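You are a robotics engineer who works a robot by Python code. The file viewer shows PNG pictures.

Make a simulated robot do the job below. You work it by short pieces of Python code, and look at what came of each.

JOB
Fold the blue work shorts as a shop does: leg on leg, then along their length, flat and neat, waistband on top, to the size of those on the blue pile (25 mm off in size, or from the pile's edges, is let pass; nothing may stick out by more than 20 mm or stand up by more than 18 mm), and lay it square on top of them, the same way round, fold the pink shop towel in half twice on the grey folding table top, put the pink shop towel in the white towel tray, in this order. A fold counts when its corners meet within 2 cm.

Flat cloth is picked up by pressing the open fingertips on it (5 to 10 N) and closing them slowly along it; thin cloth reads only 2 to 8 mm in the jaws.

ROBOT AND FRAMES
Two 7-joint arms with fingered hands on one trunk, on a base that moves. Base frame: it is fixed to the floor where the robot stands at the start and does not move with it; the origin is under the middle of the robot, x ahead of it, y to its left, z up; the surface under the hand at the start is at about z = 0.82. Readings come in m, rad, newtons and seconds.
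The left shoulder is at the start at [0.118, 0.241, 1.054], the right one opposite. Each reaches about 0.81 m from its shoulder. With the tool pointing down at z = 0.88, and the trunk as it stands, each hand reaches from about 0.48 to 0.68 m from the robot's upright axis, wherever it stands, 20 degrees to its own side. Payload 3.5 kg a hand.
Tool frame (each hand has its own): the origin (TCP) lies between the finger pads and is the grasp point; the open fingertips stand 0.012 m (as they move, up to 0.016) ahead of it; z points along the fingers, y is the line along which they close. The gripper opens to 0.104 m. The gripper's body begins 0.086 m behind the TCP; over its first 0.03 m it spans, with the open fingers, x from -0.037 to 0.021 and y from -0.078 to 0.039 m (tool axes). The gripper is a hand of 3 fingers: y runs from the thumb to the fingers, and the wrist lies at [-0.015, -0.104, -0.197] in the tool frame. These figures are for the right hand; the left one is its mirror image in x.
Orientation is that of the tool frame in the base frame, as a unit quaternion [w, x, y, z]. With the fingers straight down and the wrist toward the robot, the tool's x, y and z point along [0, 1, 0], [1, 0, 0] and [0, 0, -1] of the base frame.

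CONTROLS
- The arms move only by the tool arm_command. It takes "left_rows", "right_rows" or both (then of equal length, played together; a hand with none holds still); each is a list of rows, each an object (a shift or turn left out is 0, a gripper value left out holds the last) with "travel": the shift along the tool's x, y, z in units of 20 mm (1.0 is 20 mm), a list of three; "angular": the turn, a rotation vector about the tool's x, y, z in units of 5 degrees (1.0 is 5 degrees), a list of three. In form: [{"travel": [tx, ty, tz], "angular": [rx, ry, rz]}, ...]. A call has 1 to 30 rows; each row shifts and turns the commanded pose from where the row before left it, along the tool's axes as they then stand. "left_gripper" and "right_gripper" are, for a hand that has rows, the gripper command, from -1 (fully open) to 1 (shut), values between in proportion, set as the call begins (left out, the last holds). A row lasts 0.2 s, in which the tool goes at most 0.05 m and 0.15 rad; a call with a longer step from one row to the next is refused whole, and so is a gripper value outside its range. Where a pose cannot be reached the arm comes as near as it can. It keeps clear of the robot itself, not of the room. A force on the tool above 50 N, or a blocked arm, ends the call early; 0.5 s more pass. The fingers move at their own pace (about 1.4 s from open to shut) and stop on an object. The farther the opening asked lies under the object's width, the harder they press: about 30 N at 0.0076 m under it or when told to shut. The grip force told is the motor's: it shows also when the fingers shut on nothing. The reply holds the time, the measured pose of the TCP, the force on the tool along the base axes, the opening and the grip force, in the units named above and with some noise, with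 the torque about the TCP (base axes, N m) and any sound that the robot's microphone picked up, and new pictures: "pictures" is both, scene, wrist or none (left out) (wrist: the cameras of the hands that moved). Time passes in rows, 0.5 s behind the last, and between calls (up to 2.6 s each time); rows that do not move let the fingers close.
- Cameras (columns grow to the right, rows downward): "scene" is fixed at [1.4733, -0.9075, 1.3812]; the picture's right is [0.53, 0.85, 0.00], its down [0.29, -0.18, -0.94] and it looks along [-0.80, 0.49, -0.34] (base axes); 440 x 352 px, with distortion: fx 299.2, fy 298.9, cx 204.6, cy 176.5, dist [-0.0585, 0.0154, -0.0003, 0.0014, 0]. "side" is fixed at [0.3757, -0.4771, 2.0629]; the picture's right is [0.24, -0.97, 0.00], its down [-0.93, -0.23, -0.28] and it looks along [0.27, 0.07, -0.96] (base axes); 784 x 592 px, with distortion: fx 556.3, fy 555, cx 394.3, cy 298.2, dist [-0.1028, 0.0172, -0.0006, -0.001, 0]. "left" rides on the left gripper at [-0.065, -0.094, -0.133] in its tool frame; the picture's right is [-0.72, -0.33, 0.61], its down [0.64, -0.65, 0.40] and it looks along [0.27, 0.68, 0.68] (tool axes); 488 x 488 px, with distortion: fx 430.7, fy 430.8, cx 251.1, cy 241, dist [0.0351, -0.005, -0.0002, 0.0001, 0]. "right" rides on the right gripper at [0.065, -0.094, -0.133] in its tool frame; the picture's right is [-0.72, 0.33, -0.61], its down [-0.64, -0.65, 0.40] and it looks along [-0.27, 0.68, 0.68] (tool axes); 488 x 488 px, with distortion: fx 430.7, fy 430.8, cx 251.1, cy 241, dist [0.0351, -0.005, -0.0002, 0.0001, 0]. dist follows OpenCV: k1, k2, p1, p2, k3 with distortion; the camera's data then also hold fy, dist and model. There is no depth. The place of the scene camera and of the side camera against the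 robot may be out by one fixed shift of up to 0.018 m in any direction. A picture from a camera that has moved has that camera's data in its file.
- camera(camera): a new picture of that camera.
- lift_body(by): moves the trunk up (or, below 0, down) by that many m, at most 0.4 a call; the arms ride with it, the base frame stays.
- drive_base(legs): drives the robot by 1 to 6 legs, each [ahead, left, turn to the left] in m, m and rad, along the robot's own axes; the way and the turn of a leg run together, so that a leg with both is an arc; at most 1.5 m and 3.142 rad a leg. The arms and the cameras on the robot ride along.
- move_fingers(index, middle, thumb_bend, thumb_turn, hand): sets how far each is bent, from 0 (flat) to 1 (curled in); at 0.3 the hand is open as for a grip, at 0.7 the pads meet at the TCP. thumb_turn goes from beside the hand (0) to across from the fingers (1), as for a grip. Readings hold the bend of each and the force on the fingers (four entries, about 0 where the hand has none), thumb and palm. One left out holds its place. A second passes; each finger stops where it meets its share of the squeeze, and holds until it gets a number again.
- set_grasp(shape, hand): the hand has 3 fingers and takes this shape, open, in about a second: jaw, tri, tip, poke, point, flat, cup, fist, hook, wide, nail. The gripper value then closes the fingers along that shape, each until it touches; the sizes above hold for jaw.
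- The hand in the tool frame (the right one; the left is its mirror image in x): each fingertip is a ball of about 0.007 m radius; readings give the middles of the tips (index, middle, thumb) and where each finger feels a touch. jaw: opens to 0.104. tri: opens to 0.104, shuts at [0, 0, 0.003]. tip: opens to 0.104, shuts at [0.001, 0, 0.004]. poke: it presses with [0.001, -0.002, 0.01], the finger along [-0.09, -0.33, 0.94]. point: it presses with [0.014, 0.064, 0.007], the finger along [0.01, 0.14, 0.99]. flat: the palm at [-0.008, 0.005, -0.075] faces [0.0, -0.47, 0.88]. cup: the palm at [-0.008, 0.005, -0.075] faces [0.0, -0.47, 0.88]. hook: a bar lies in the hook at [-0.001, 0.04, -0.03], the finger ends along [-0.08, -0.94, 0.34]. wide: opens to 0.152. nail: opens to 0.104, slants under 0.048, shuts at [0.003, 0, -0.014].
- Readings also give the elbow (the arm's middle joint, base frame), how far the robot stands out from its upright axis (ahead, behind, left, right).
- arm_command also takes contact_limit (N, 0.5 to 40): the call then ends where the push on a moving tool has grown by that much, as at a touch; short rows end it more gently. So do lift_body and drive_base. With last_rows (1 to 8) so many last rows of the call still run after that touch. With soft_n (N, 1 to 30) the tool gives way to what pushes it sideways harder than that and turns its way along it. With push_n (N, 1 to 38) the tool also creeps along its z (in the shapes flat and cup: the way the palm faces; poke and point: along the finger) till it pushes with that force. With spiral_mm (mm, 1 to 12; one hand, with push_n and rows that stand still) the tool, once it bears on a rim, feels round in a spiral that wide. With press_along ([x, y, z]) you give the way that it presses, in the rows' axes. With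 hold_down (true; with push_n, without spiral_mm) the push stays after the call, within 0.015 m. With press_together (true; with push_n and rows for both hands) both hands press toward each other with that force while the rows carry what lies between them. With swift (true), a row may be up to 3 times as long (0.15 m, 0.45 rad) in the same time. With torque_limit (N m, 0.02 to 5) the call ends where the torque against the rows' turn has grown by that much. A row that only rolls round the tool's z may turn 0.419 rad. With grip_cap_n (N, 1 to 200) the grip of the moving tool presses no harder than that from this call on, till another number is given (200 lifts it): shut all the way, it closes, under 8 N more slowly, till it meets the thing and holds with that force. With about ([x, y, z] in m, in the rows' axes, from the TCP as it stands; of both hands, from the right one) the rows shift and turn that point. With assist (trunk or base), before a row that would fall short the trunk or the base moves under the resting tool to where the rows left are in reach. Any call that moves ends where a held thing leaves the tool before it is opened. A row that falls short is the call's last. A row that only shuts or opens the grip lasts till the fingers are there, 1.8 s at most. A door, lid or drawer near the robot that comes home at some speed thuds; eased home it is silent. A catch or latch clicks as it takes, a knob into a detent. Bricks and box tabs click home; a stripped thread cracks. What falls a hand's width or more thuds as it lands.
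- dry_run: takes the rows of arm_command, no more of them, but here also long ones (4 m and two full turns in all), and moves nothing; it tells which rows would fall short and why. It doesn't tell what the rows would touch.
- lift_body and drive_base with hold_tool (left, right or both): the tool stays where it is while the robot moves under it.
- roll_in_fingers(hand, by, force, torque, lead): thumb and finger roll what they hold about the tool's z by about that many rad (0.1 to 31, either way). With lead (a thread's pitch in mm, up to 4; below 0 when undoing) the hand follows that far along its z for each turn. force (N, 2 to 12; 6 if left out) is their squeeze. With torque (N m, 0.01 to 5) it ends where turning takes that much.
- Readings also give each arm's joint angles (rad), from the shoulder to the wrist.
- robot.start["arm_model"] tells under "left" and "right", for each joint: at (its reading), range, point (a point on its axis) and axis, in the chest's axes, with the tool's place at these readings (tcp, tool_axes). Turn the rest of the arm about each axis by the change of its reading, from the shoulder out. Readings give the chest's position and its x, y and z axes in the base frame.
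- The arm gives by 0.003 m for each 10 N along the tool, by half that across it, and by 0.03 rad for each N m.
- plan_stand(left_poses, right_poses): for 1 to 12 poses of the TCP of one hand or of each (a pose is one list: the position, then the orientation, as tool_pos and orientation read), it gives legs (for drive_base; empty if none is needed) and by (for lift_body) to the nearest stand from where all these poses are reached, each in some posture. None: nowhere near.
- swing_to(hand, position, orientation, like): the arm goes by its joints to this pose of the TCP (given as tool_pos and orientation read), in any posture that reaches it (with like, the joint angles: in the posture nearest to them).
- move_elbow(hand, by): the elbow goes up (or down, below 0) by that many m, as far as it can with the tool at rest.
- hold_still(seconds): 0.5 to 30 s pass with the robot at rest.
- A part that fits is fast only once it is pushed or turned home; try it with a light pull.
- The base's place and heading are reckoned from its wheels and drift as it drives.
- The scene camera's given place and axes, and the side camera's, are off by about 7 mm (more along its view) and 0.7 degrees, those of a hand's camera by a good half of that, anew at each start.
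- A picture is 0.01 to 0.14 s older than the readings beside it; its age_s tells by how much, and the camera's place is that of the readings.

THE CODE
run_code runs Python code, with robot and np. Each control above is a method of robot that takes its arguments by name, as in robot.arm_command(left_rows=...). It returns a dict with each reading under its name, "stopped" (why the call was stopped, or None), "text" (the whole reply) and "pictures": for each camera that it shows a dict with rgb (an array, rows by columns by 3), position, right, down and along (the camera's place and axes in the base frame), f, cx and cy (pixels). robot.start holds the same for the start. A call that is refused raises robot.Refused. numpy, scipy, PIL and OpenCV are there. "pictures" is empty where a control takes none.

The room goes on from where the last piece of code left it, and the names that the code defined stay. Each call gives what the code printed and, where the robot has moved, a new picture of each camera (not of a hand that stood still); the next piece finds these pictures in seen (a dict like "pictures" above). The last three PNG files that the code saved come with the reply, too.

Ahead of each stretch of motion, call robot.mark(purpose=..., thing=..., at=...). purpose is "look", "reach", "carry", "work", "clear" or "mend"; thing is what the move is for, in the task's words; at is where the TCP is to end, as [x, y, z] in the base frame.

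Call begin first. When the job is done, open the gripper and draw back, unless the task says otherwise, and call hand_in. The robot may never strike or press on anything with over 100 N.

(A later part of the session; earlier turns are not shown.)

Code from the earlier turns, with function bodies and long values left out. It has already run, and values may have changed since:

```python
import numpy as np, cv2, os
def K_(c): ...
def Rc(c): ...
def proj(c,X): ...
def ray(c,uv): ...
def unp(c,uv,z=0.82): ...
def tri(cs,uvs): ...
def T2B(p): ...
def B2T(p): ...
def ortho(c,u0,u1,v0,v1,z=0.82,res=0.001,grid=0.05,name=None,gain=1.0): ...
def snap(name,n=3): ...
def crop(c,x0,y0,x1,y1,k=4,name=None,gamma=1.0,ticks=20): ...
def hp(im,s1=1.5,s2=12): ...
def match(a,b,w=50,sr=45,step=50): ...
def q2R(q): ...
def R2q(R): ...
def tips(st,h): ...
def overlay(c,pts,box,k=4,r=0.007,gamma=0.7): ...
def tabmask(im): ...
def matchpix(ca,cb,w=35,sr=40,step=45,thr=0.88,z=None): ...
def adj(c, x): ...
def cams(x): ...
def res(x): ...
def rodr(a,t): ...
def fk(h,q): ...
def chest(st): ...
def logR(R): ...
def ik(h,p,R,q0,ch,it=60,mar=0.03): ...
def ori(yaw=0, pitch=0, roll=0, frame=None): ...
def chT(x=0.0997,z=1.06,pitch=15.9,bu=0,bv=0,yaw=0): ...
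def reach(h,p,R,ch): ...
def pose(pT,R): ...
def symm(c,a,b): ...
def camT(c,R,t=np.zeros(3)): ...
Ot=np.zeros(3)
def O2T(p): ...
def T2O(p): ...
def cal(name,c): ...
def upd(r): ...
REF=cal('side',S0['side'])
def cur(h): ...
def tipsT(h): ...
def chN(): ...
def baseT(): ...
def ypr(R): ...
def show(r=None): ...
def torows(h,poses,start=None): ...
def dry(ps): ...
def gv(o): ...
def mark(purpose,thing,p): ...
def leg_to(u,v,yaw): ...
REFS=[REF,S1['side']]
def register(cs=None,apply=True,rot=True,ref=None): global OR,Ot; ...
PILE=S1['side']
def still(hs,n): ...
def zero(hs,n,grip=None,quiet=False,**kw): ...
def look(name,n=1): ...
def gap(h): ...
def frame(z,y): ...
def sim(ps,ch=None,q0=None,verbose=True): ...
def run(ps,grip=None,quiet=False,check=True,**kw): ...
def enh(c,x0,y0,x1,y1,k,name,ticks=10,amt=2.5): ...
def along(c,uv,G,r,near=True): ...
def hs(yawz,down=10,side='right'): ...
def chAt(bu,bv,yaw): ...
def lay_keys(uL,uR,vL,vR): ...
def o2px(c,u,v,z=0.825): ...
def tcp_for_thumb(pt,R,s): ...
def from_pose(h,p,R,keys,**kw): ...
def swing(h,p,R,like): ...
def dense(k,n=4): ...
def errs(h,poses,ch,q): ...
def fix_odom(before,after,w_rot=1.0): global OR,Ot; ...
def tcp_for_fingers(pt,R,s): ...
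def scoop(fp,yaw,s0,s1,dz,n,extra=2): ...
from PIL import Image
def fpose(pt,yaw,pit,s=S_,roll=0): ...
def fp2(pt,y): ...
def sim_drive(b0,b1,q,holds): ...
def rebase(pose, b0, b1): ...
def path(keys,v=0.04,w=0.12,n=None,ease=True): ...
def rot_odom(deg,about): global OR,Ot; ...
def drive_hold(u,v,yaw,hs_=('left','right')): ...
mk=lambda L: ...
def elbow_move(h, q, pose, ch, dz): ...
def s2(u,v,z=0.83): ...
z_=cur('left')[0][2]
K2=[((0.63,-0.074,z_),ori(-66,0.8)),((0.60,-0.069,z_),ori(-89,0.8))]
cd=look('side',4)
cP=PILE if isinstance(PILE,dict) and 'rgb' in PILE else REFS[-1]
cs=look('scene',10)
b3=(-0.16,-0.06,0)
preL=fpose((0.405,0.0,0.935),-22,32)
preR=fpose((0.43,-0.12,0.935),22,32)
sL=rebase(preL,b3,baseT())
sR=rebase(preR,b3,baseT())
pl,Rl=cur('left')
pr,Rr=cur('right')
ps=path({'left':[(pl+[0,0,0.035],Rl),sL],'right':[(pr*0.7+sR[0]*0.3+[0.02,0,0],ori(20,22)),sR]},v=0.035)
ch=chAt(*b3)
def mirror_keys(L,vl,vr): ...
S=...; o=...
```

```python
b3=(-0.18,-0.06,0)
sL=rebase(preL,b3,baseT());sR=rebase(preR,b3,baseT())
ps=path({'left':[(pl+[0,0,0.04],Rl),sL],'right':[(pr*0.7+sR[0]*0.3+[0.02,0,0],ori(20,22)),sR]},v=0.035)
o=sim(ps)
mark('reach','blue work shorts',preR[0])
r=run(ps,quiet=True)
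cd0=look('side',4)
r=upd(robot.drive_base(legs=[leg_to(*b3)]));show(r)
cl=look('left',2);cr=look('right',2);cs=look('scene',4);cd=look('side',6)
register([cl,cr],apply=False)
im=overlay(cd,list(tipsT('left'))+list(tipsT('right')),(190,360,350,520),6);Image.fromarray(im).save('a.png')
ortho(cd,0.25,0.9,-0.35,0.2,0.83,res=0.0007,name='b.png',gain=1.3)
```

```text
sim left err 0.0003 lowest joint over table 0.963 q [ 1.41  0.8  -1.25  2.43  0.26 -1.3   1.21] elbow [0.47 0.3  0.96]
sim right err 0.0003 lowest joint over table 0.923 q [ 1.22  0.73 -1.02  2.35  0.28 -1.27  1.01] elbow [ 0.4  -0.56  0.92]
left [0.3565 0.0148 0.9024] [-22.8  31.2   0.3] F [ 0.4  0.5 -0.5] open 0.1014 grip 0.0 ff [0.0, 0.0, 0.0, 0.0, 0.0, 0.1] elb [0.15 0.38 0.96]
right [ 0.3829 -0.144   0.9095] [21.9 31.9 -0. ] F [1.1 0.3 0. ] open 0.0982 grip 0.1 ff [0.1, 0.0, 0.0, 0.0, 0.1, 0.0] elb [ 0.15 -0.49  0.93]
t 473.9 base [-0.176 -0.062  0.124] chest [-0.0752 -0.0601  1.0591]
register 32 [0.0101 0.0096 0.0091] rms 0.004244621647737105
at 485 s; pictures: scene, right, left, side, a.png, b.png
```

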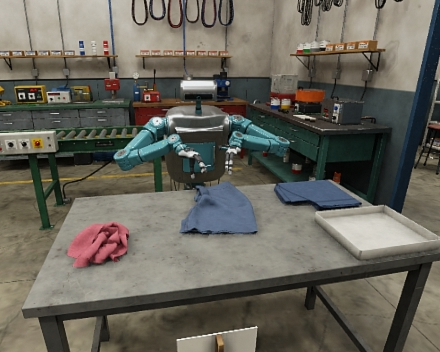

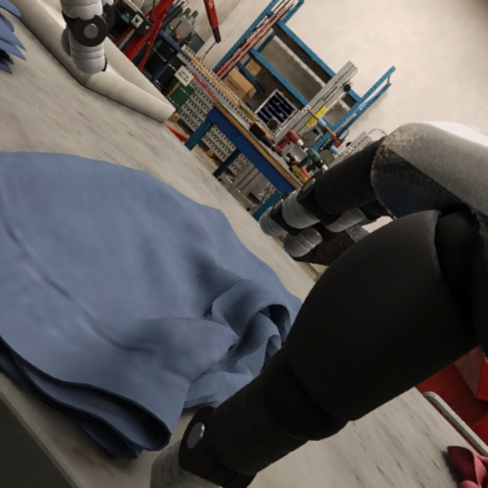

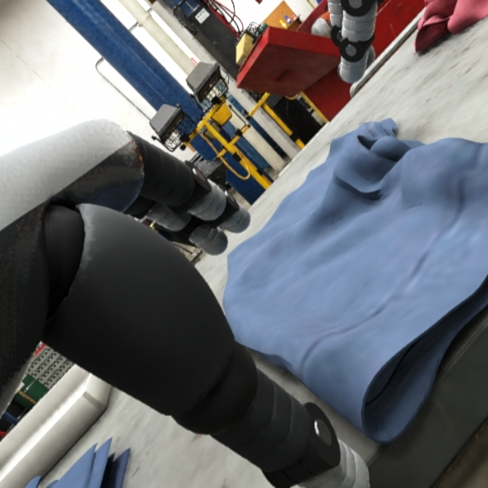

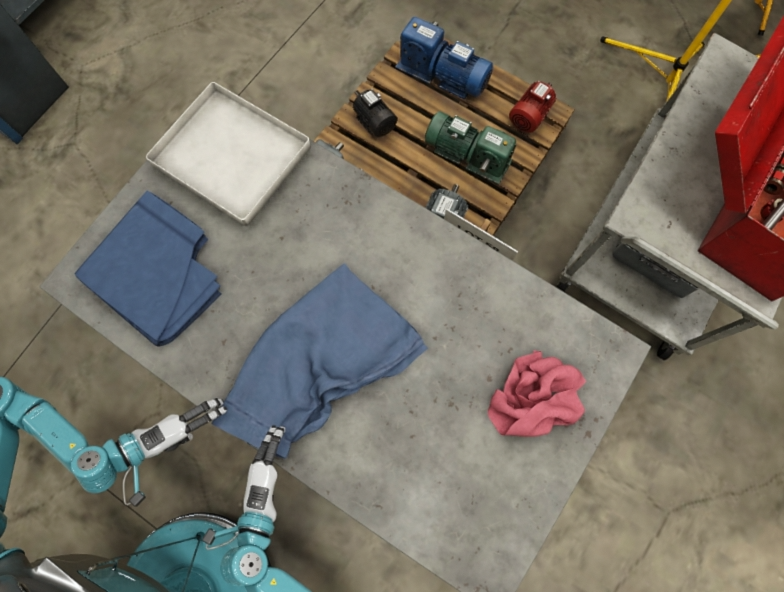

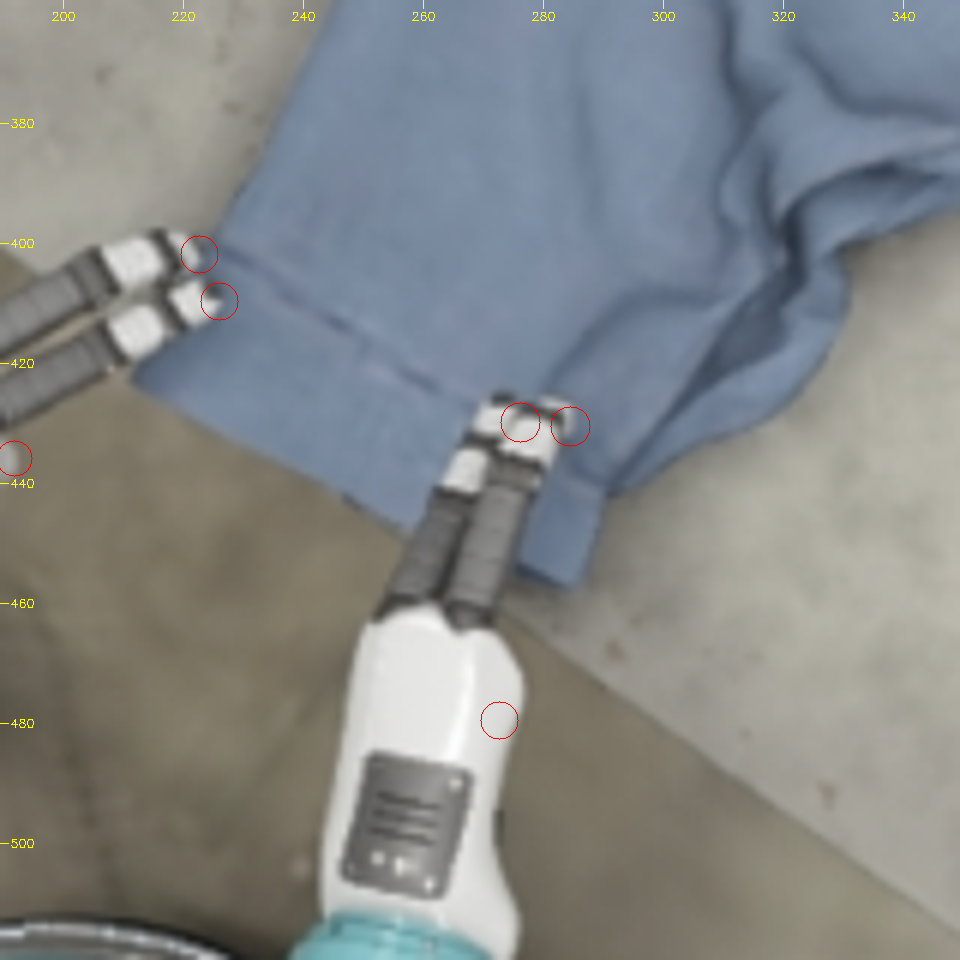

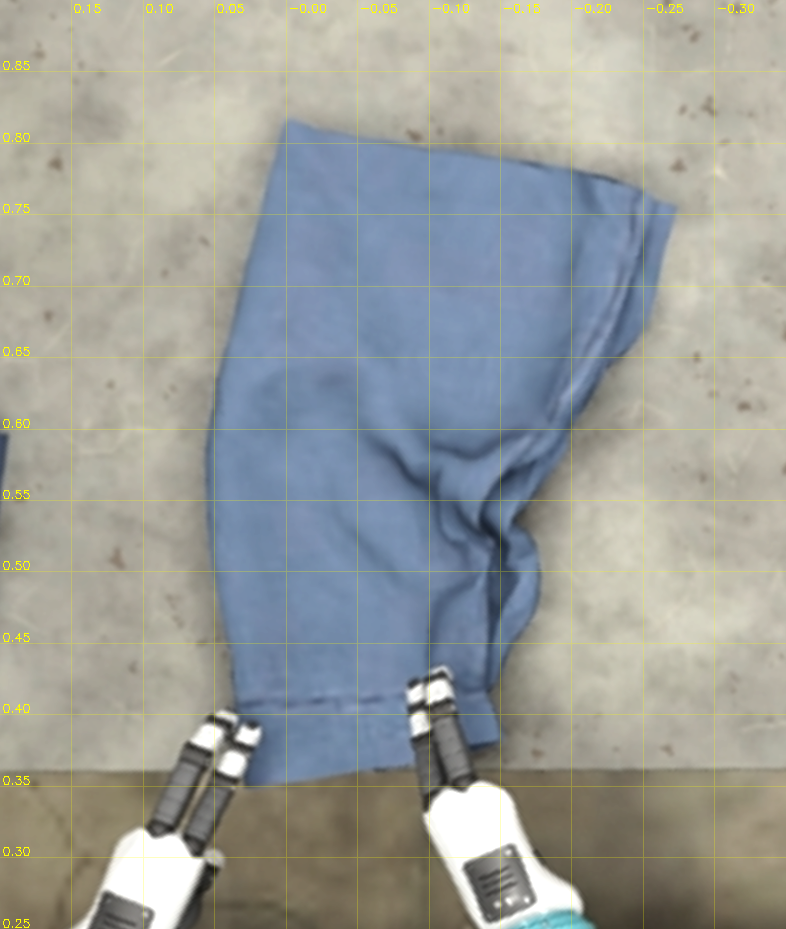

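```python
def shift_odom(du,dv):
    global Ot
    Ot=Ot+np.array([du,dv,0])
shift_odom(-0.002,0.006);rot_odom(0.3,(cur('left')[0]+cur('right')[0])/2)
KL=[fpose((0.398,0.003,0.875),-22,32),fpose((0.398,0.003,0.838),-22,32)]
KR=[fpose((0.420,-0.110,0.875),22,32),fpose((0.420,-0.110,0.838),22,32)]
ps=path({'left':KL,'right':KR},v=0.02)
sim(ps)
mark('work','blue work shorts',fpose((0.368,-0.092,0.83),22,32)[0])
r=run(ps,quiet=True)
def dn_(h): return [float(x) for x in cur(h)[1].T@np.array([0,0,-1.])]
print(dn_('left'),dn_('right'))
r=zero(['left','right'],5,push_n=5,press_along=dn_('left'))
print(tipsT('left'),tipsT('right'))
pl,Rl=cur('left');pr,Rr=cur('right')
ps=path({'left':[(pl+[-0.027,0.018,0],Rl)],'right':[(pr+[-0.050,0.016,0],Rr)]},v=0.009)
sim(ps)
r=run(ps,push_n=5,press_along=dn_('left'))
print(tipsT('left'),tipsT('right'))
cd=look('side',3)
ortho(cd,0.25,0.9,-0.35,0.2,0.83,res=0.0007,name='b.png',gain=1.3)
```

```text
sim left err 0.0002 lowest joint over table 9 q [ 1.15  0.8  -1.36  2.34 -0.11 -1.14  1.28] elbow [0.12 0.38 0.91]
sim right err 0.0002 lowest joint over table 9 q [ 1.    0.74 -1.16  2.27 -0.06 -1.1   1.12] elbow [ 0.11 -0.48  0.88]
[-0.00136394816996957, -0.5308578274025586, 0.8474597965277317] [-0.0002878074568114508, -0.5325876988294831, 0.8463747752753408]
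left [0.3495 0.0232 0.8023] [-21.8  32.4  -0.1] F [-0.8  0.2  2.8] open 0.1008 grip 0.1 ff [0.0, 0.1, 0.0, 0.0, 0.0, 0.1] elb [0.11 0.39 0.9 ]
right [ 0.3705 -0.129   0.8016] [22.2 32.4 -0.1] F [-0.  -0.5  2.1] open 0.0973 grip 0.1 ff [0.0, 0.0, 0.0, 0.0, 0.0, 0.0] elb [ 0.11 -0.48  0.87]
t 490.1 base [-0.179 -0.058  0.424] chest [-0.0785 -0.0562  1.0584]
[[ 0.3946 -0.0015  0.8323]
 [ 0.4017  0.0142  0.832 ]
 [ 0.3031  0.0416  0.7684]] [[ 0.4158 -0.1038  0.831 ]
 [ 0.4235 -0.1193  0.8315]
 [ 0.3247 -0.1476  0.7674]]
sim left err 0.0001 lowest joint over table 9 q [ 1.07  0.89 -1.37  2.42 -0.19 -1.14  1.3 ] elbow [0.09 0.4  0.91]
sim right err 0.0002 lowest joint over table 9 q [ 0.89  0.7  -1.2   2.39 -0.21 -1.23  1.12] elbow [ 0.1  -0.47  0.86]
left [0.3226 0.0416 0.8076] [-22.   32.7  -0.2] F [ 0.8 -0.9  5.5] open 0.1008 grip 0.1 ff [0.0, 0.0, 0.1, 0.1, 0.1, 0.0] elb [0.09 0.4  0.91]
right [ 0.3214 -0.113   0.8042] [22.2 33.   0. ] F [ 2.2 -0.   7.5] open 0.0955 grip 0.1 ff [0.1, 0.0, 0.0, 0.1, 0.1, 0.0] elb [ 0.1  -0.47  0.85]
t 492.9 base [-0.179 -0.058  0.424] chest [-0.0783 -0.0569  1.0585]
[[0.3627 0.0191 0.8311]
 [0.3744 0.0328 0.8363]
 [0.2765 0.0601 0.7734]] [[ 0.362  -0.0899  0.8296]
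 [ 0.3717 -0.1054  0.8315]
 [ 0.2759 -0.1314  0.7695]]
at 495 s; pictures: scene, right, left, side, b.png
```

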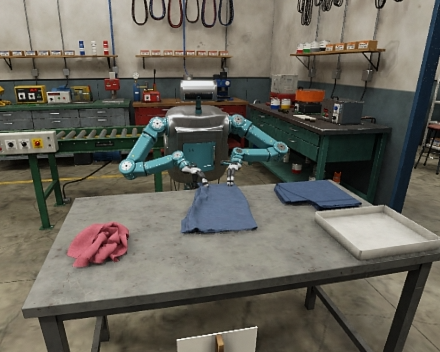

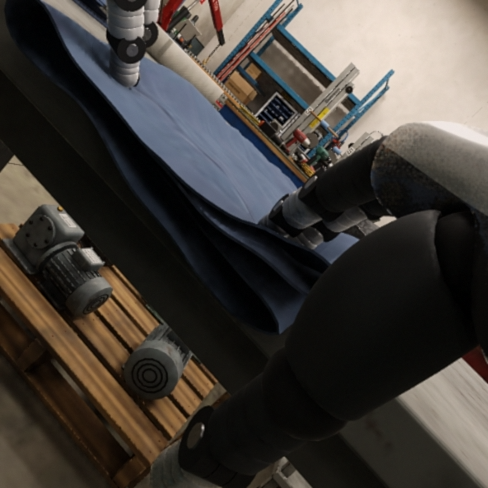

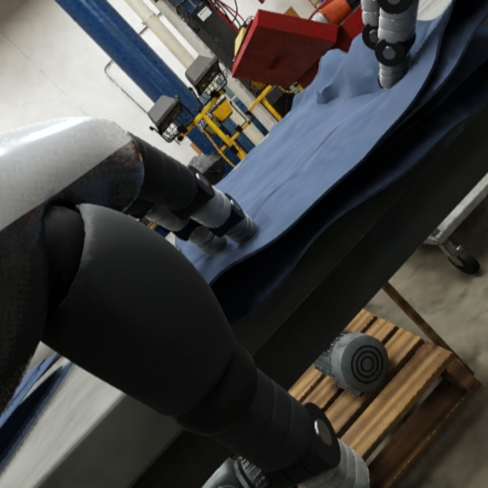

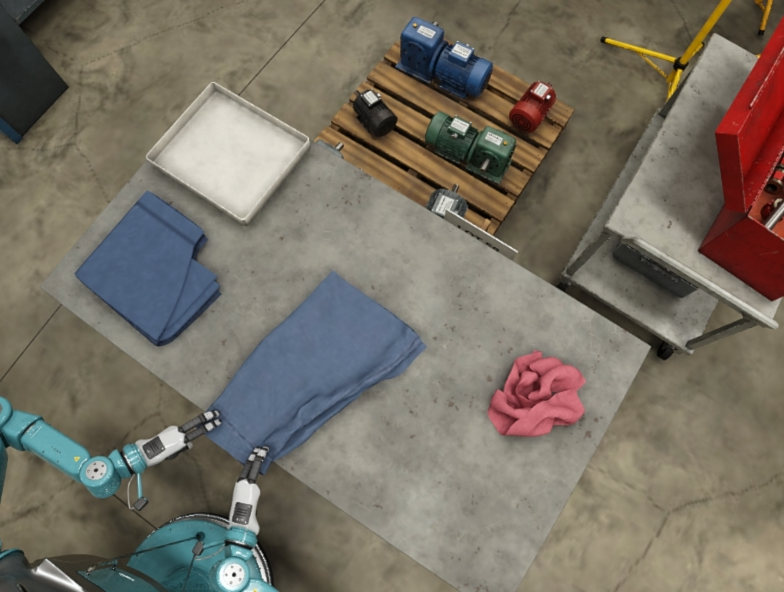

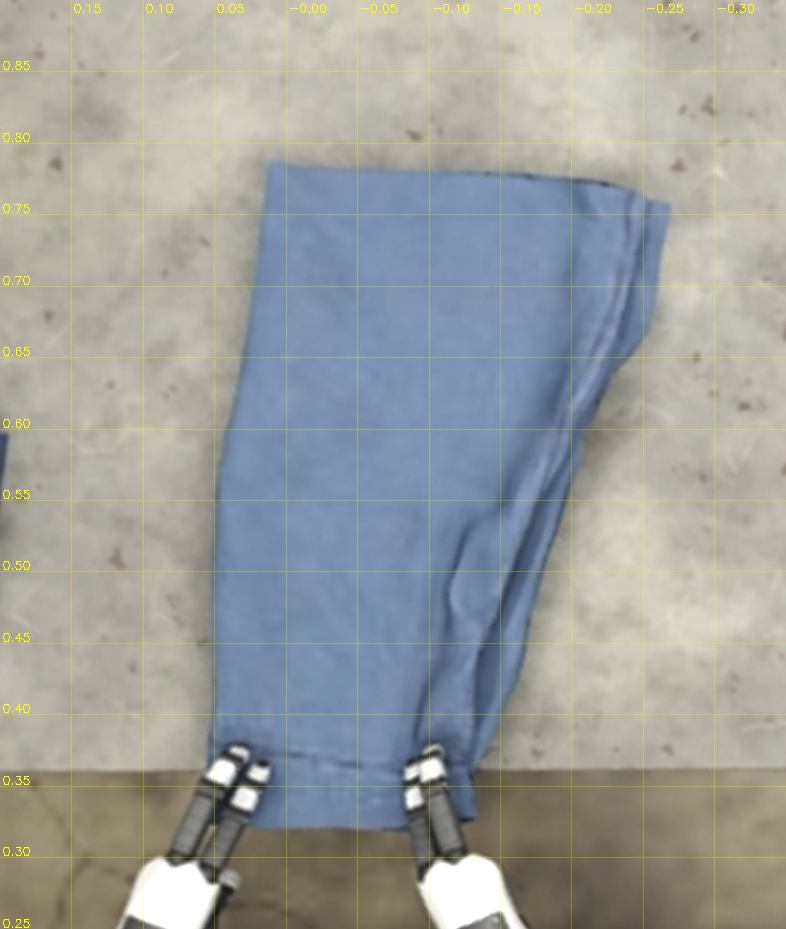

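```python
cd=look('side',10);cs=look('scene',10);cl=look('left',3)
enh(cd,255,325,435,480,7,'a.png',ticks=20,amt=2.2)
enh(cs,172,172,265,240,12,'b.png',ticks=10,amt=1.8)
enh(cl,230,0,488,230,4,'c.png',ticks=20,amt=1.8)
```

```text
at 513 s; pictures: a.png, b.png, c.png
```

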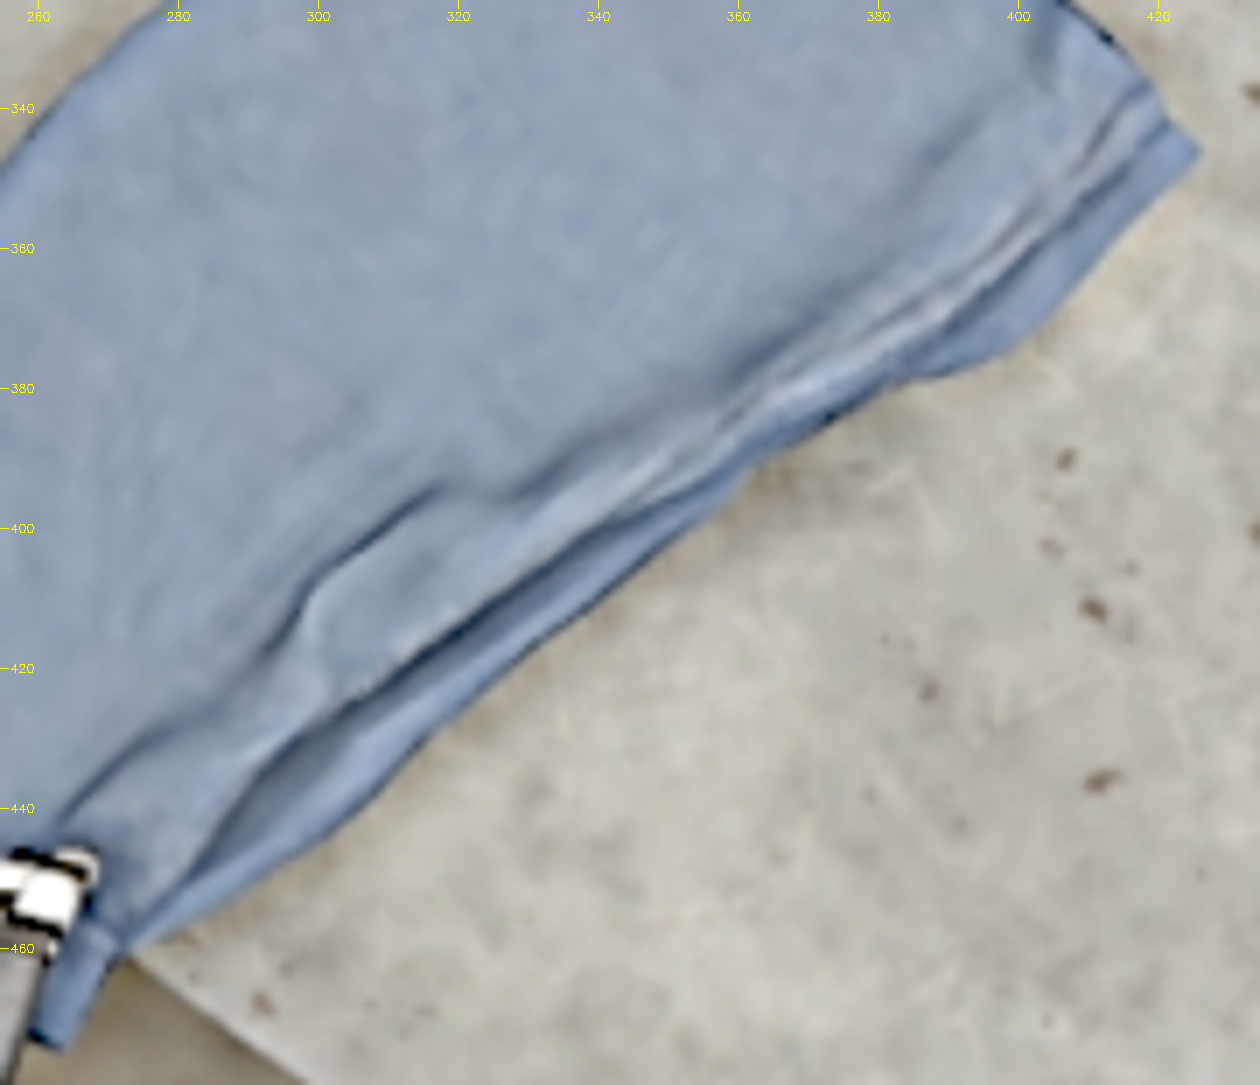

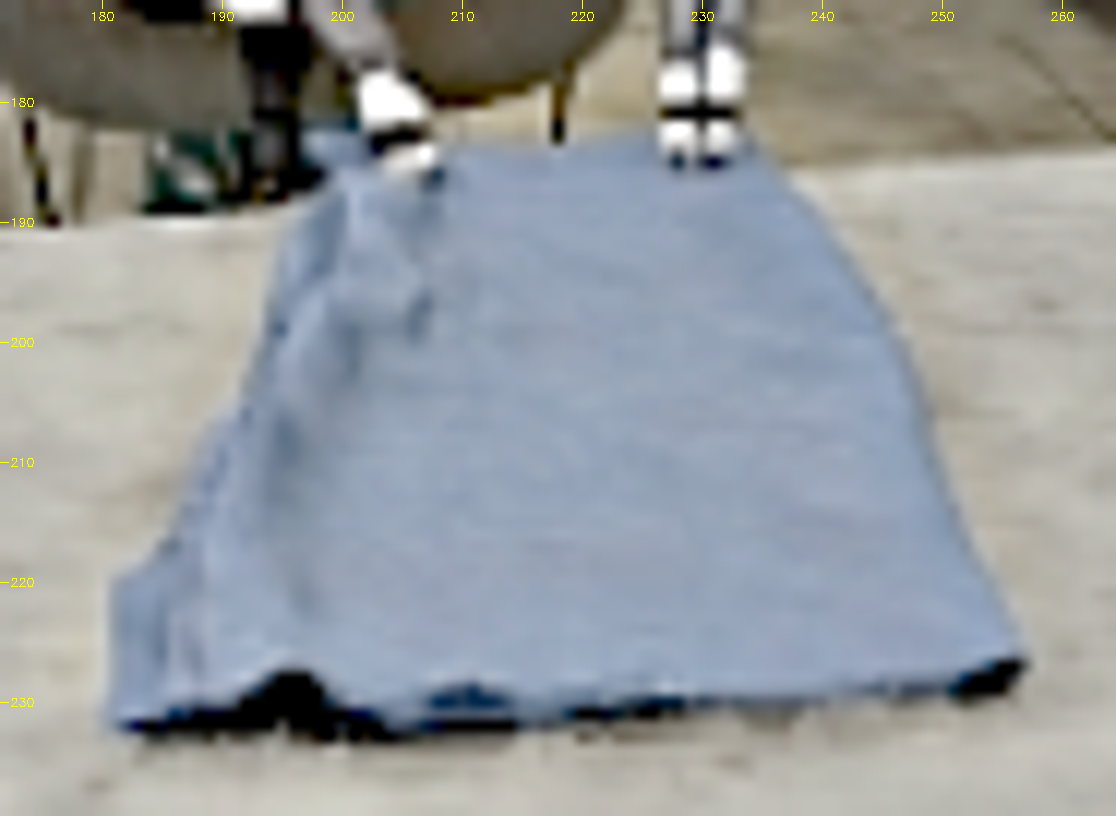

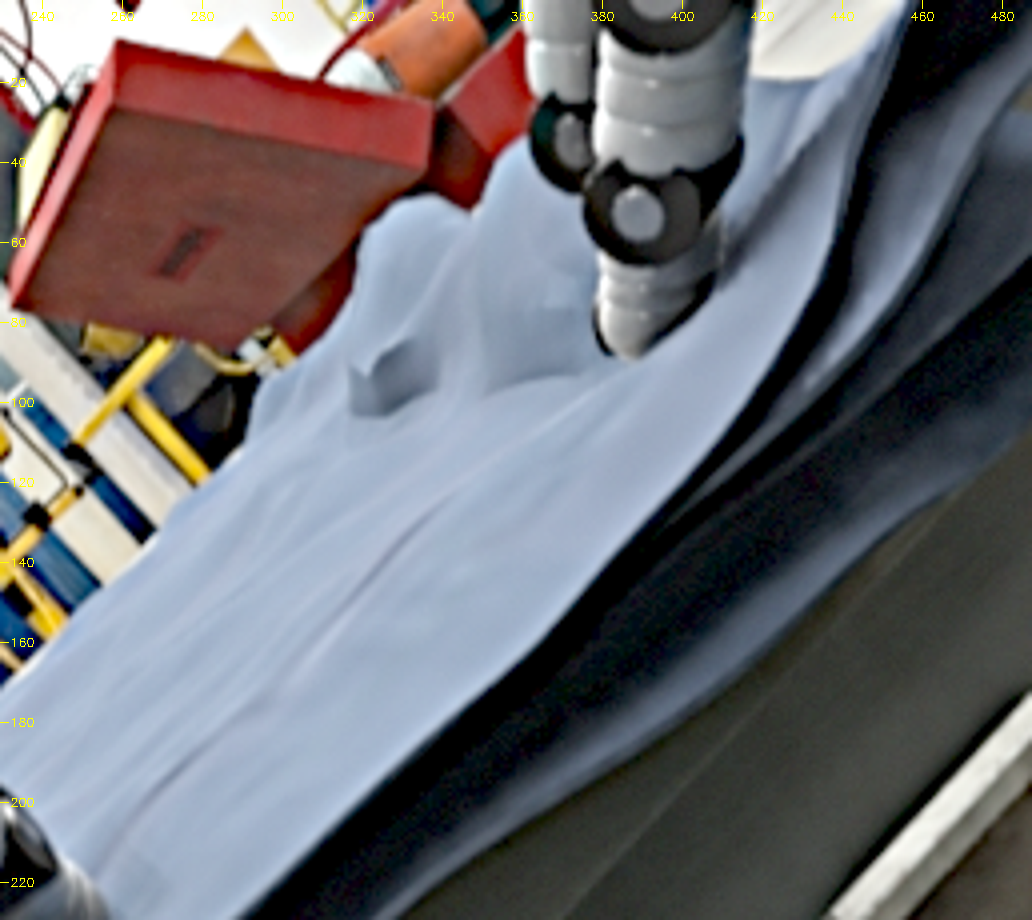

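```python
pl,Rl=cur('left');pr,Rr=cur('right')
KL=[(pl+[0,0,0.022],ori(-21,40)),((0.332,0.031,0.824),ori(-18,62))]
KR=[(pr+[0,0,0.025],ori(21,40)),((0.332,-0.113,0.824),ori(18,62))]
ps=path({'left':KL,'right':KR},v=0.018,w=0.09)
sim(ps)
mark('reach','blue work shorts',(0.342,-0.112,0.826))
r=run(ps,grip={'left':gv(0.075),'right':gv(0.075)})
cl=look('left',2);cr=look('right',2);cd=look('side',4)
print(tipsT('left'),tipsT('right'))
for h,c_,nm in (('left',cl,'a.png'),('right',cr,'b.png')):
    pts=[np.array([0.322,v_,0.826]) for v_ in np.arange(-0.15,0.08,0.02)]
    im=overlay(c_,pts,(0,0,488,488),2,r=0.001,gamma=0.5);Image.fromarray(im).save(nm)
ortho(cd,0.27,0.47,-0.2,0.12,0.83,res=0.0003,grid=0.02,name='c.png',gain=1.3)
```

```text
sim left err 0.0003 lowest joint over table 9 q [ 0.78  0.81 -1.37  2.25 -1.13 -1.07  1.69] elbow [0.05 0.38 0.85]
sim right err 0.0002 lowest joint over table 9 q [ 0.62  0.67 -1.21  2.22 -1.13 -0.99  1.54] elbow [ 0.04 -0.46  0.82]
left [0.3316 0.0317 0.821 ] [-17.7  61.5   0.1] F [ 0.2 -0.2  0. ] open 0.0733 grip 0.0 ff [0.0, 0.1, 0.0, 0.0, 0.1, 0.0] elb [0.05 0.38 0.85]
right [ 0.3314 -0.1129  0.8198] [17.4 61.4  0.2] F [ 0.1  0.1 -0.1] open 0.0766 grip 0.1 ff [0.0, 0.0, 0.0, 0.0, 0.0, 0.0] elb [ 0.04 -0.46  0.82]
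t 516.3 base [-0.179 -0.058  0.424] chest [-0.0776 -0.0579  1.0578]
[[0.3529 0.0192 0.8572]
 [0.3581 0.0348 0.8594]
 [0.3136 0.0372 0.7798]] [[ 0.3532 -0.0992  0.8578]
 [ 0.3594 -0.116   0.8577]
 [ 0.3131 -0.1184  0.7784]]
at 516 s; pictures: scene, right, left, side, a.png, b.png, c.png
```

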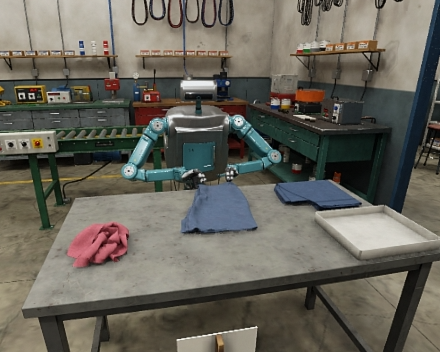

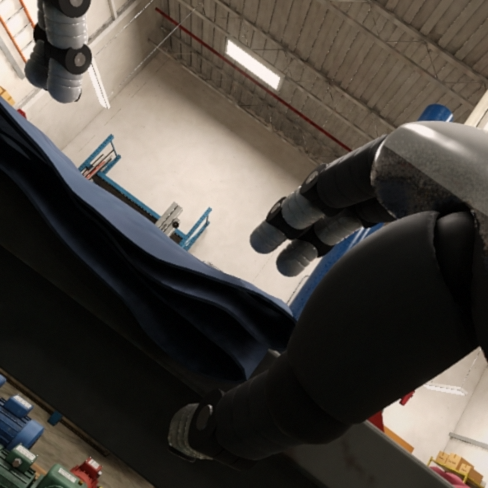

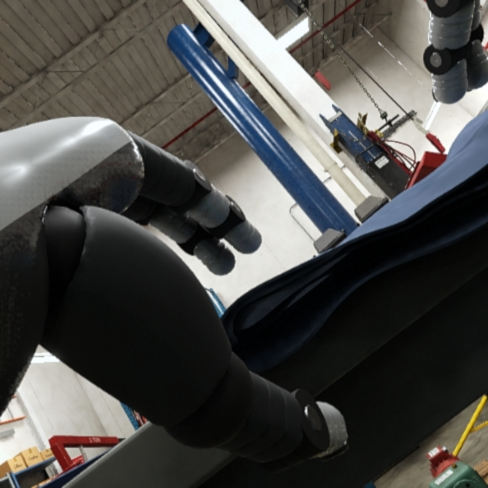

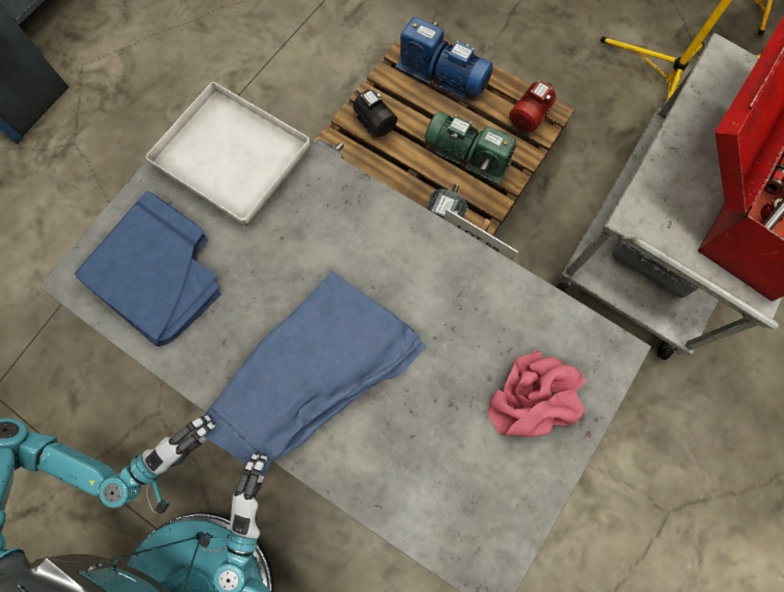

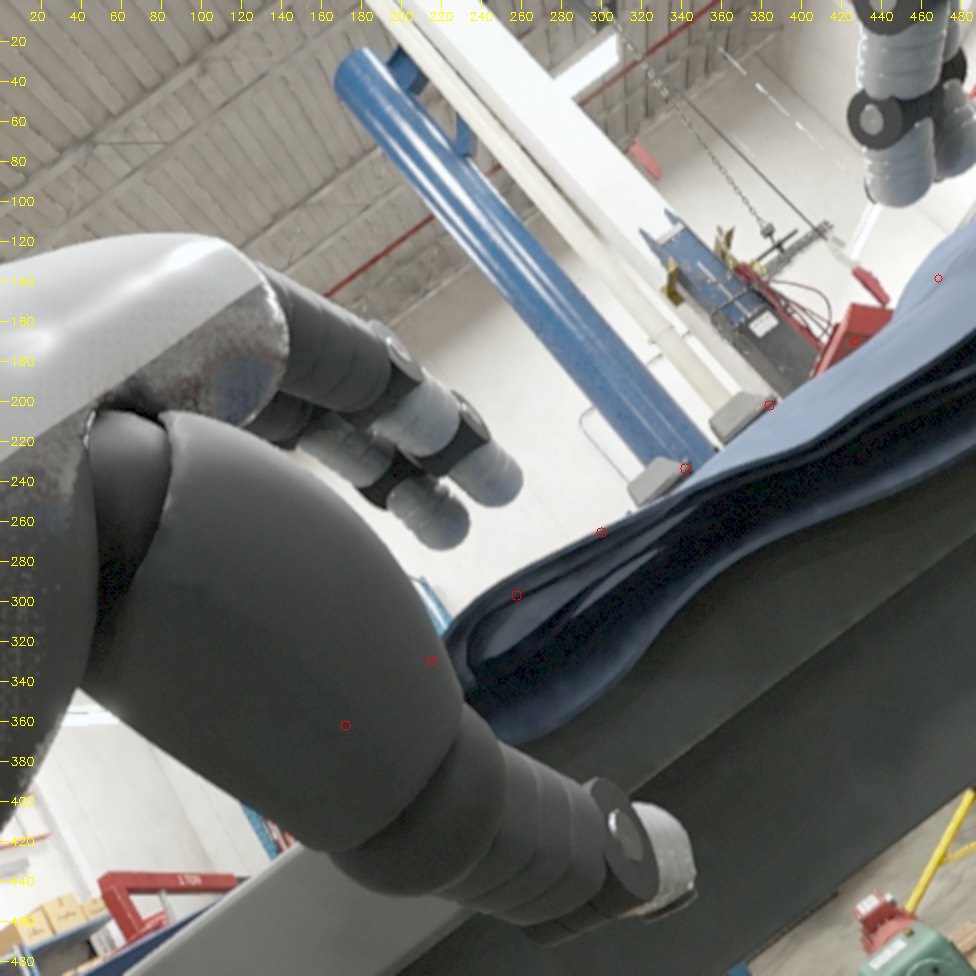

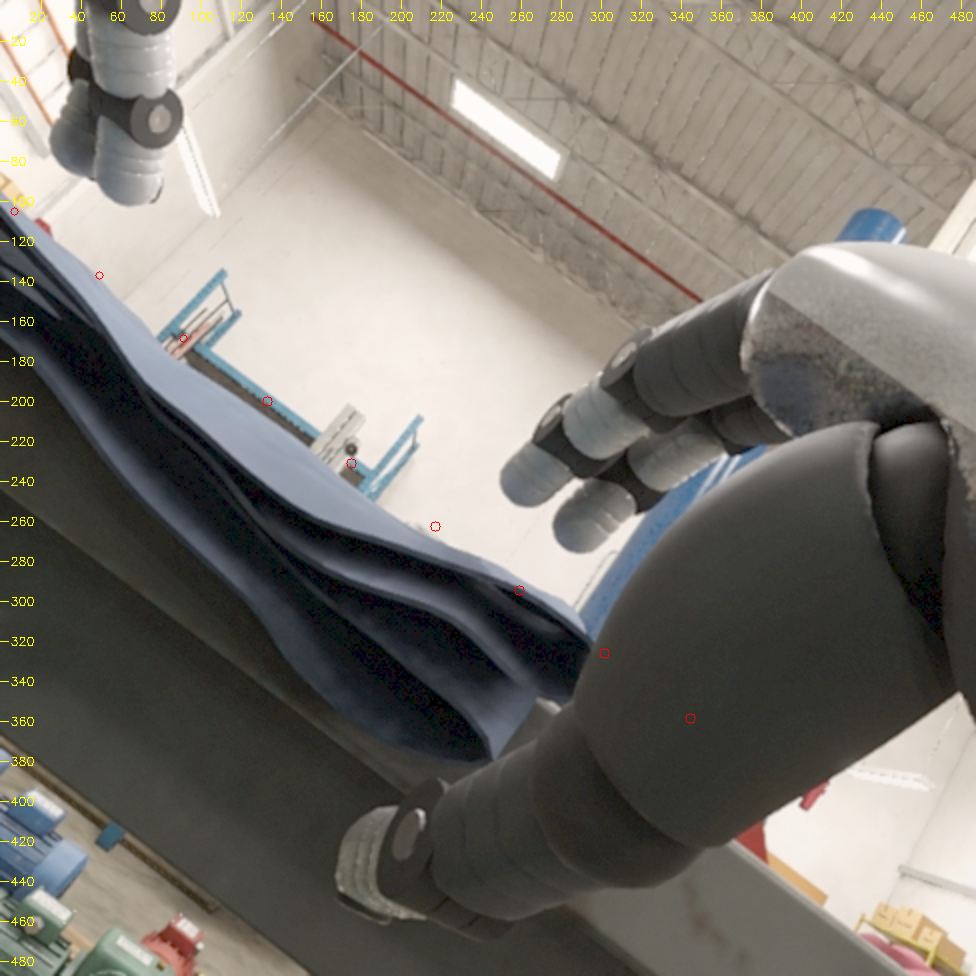

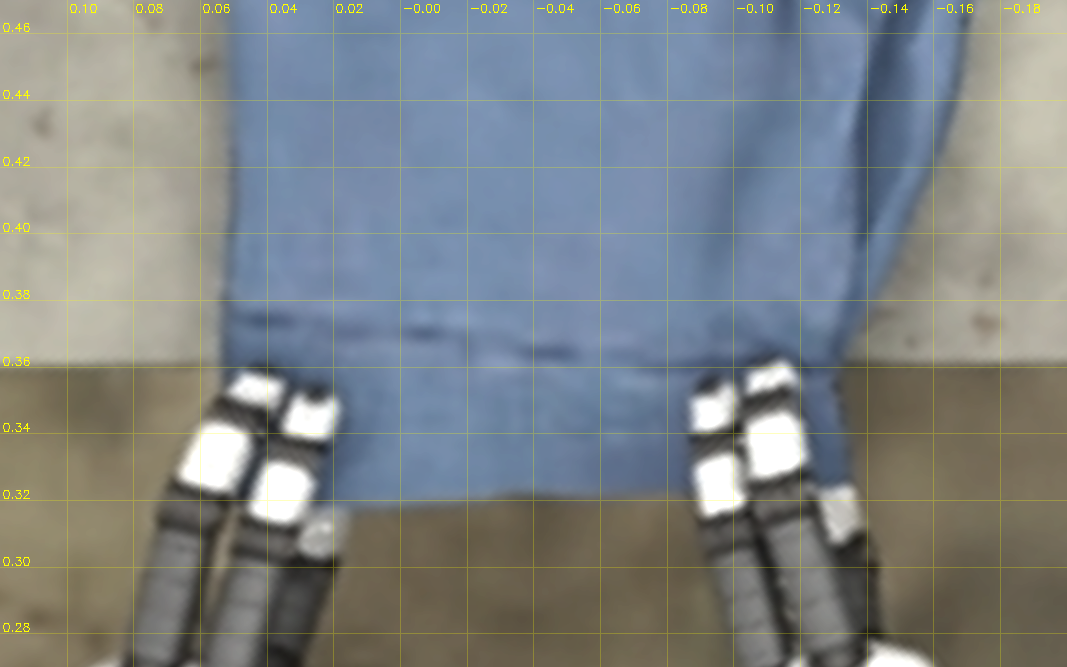

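```python
import inspect
show()
```

```text
left [0.3316 0.0317 0.821 ] [-17.7  61.5   0.1] F [ 0.2 -0.2  0. ] open 0.0733 grip 0.0 ff [0.0, 0.1, 0.0, 0.0, 0.1, 0.0] elb [0.05 0.38 0.85]
right [ 0.3314 -0.1129  0.8198] [17.4 61.4  0.2] F [ 0.1  0.1 -0.1] open 0.0766 grip 0.1 ff [0.0, 0.0, 0.0, 0.0, 0.0, 0.0] elb [ 0.04 -0.46  0.82]
t 516.3 base [-0.179 -0.058  0.424] chest [-0.0776 -0.0579  1.0578]
at 516 s; pictures: none, as the robot has not moved
```

```python
cs=look('side',4); cc=look('scene',4)
print(type(cs), cs.keys() if hasattr(cs,'keys') else None)
from PIL import Image
Image.fromarray(np.clip(cs['rgb'],0,255).astype(np.uint8)).resize((1568,1184),Image.LANCZOS).save('a.png')
ortho(cs,0.25,1.08,-0.72,0.62,z=0.83,res=0.001,grid=0.05,name='b.png',gain=1.3)
Image.fromarray(np.clip(cc['rgb'],0,255).astype(np.uint8)).resize((1320,1056),Image.LANCZOS).save('c.png')
```

```text
<class 'dict'> dict_keys(['position', 'right', 'down', 'along', 'f', 'cx', 'cy', 'fy', 'dist', 'model', 'age_s', 'rgb'])
at 516 s; pictures: a.png, b.png, c.png
```

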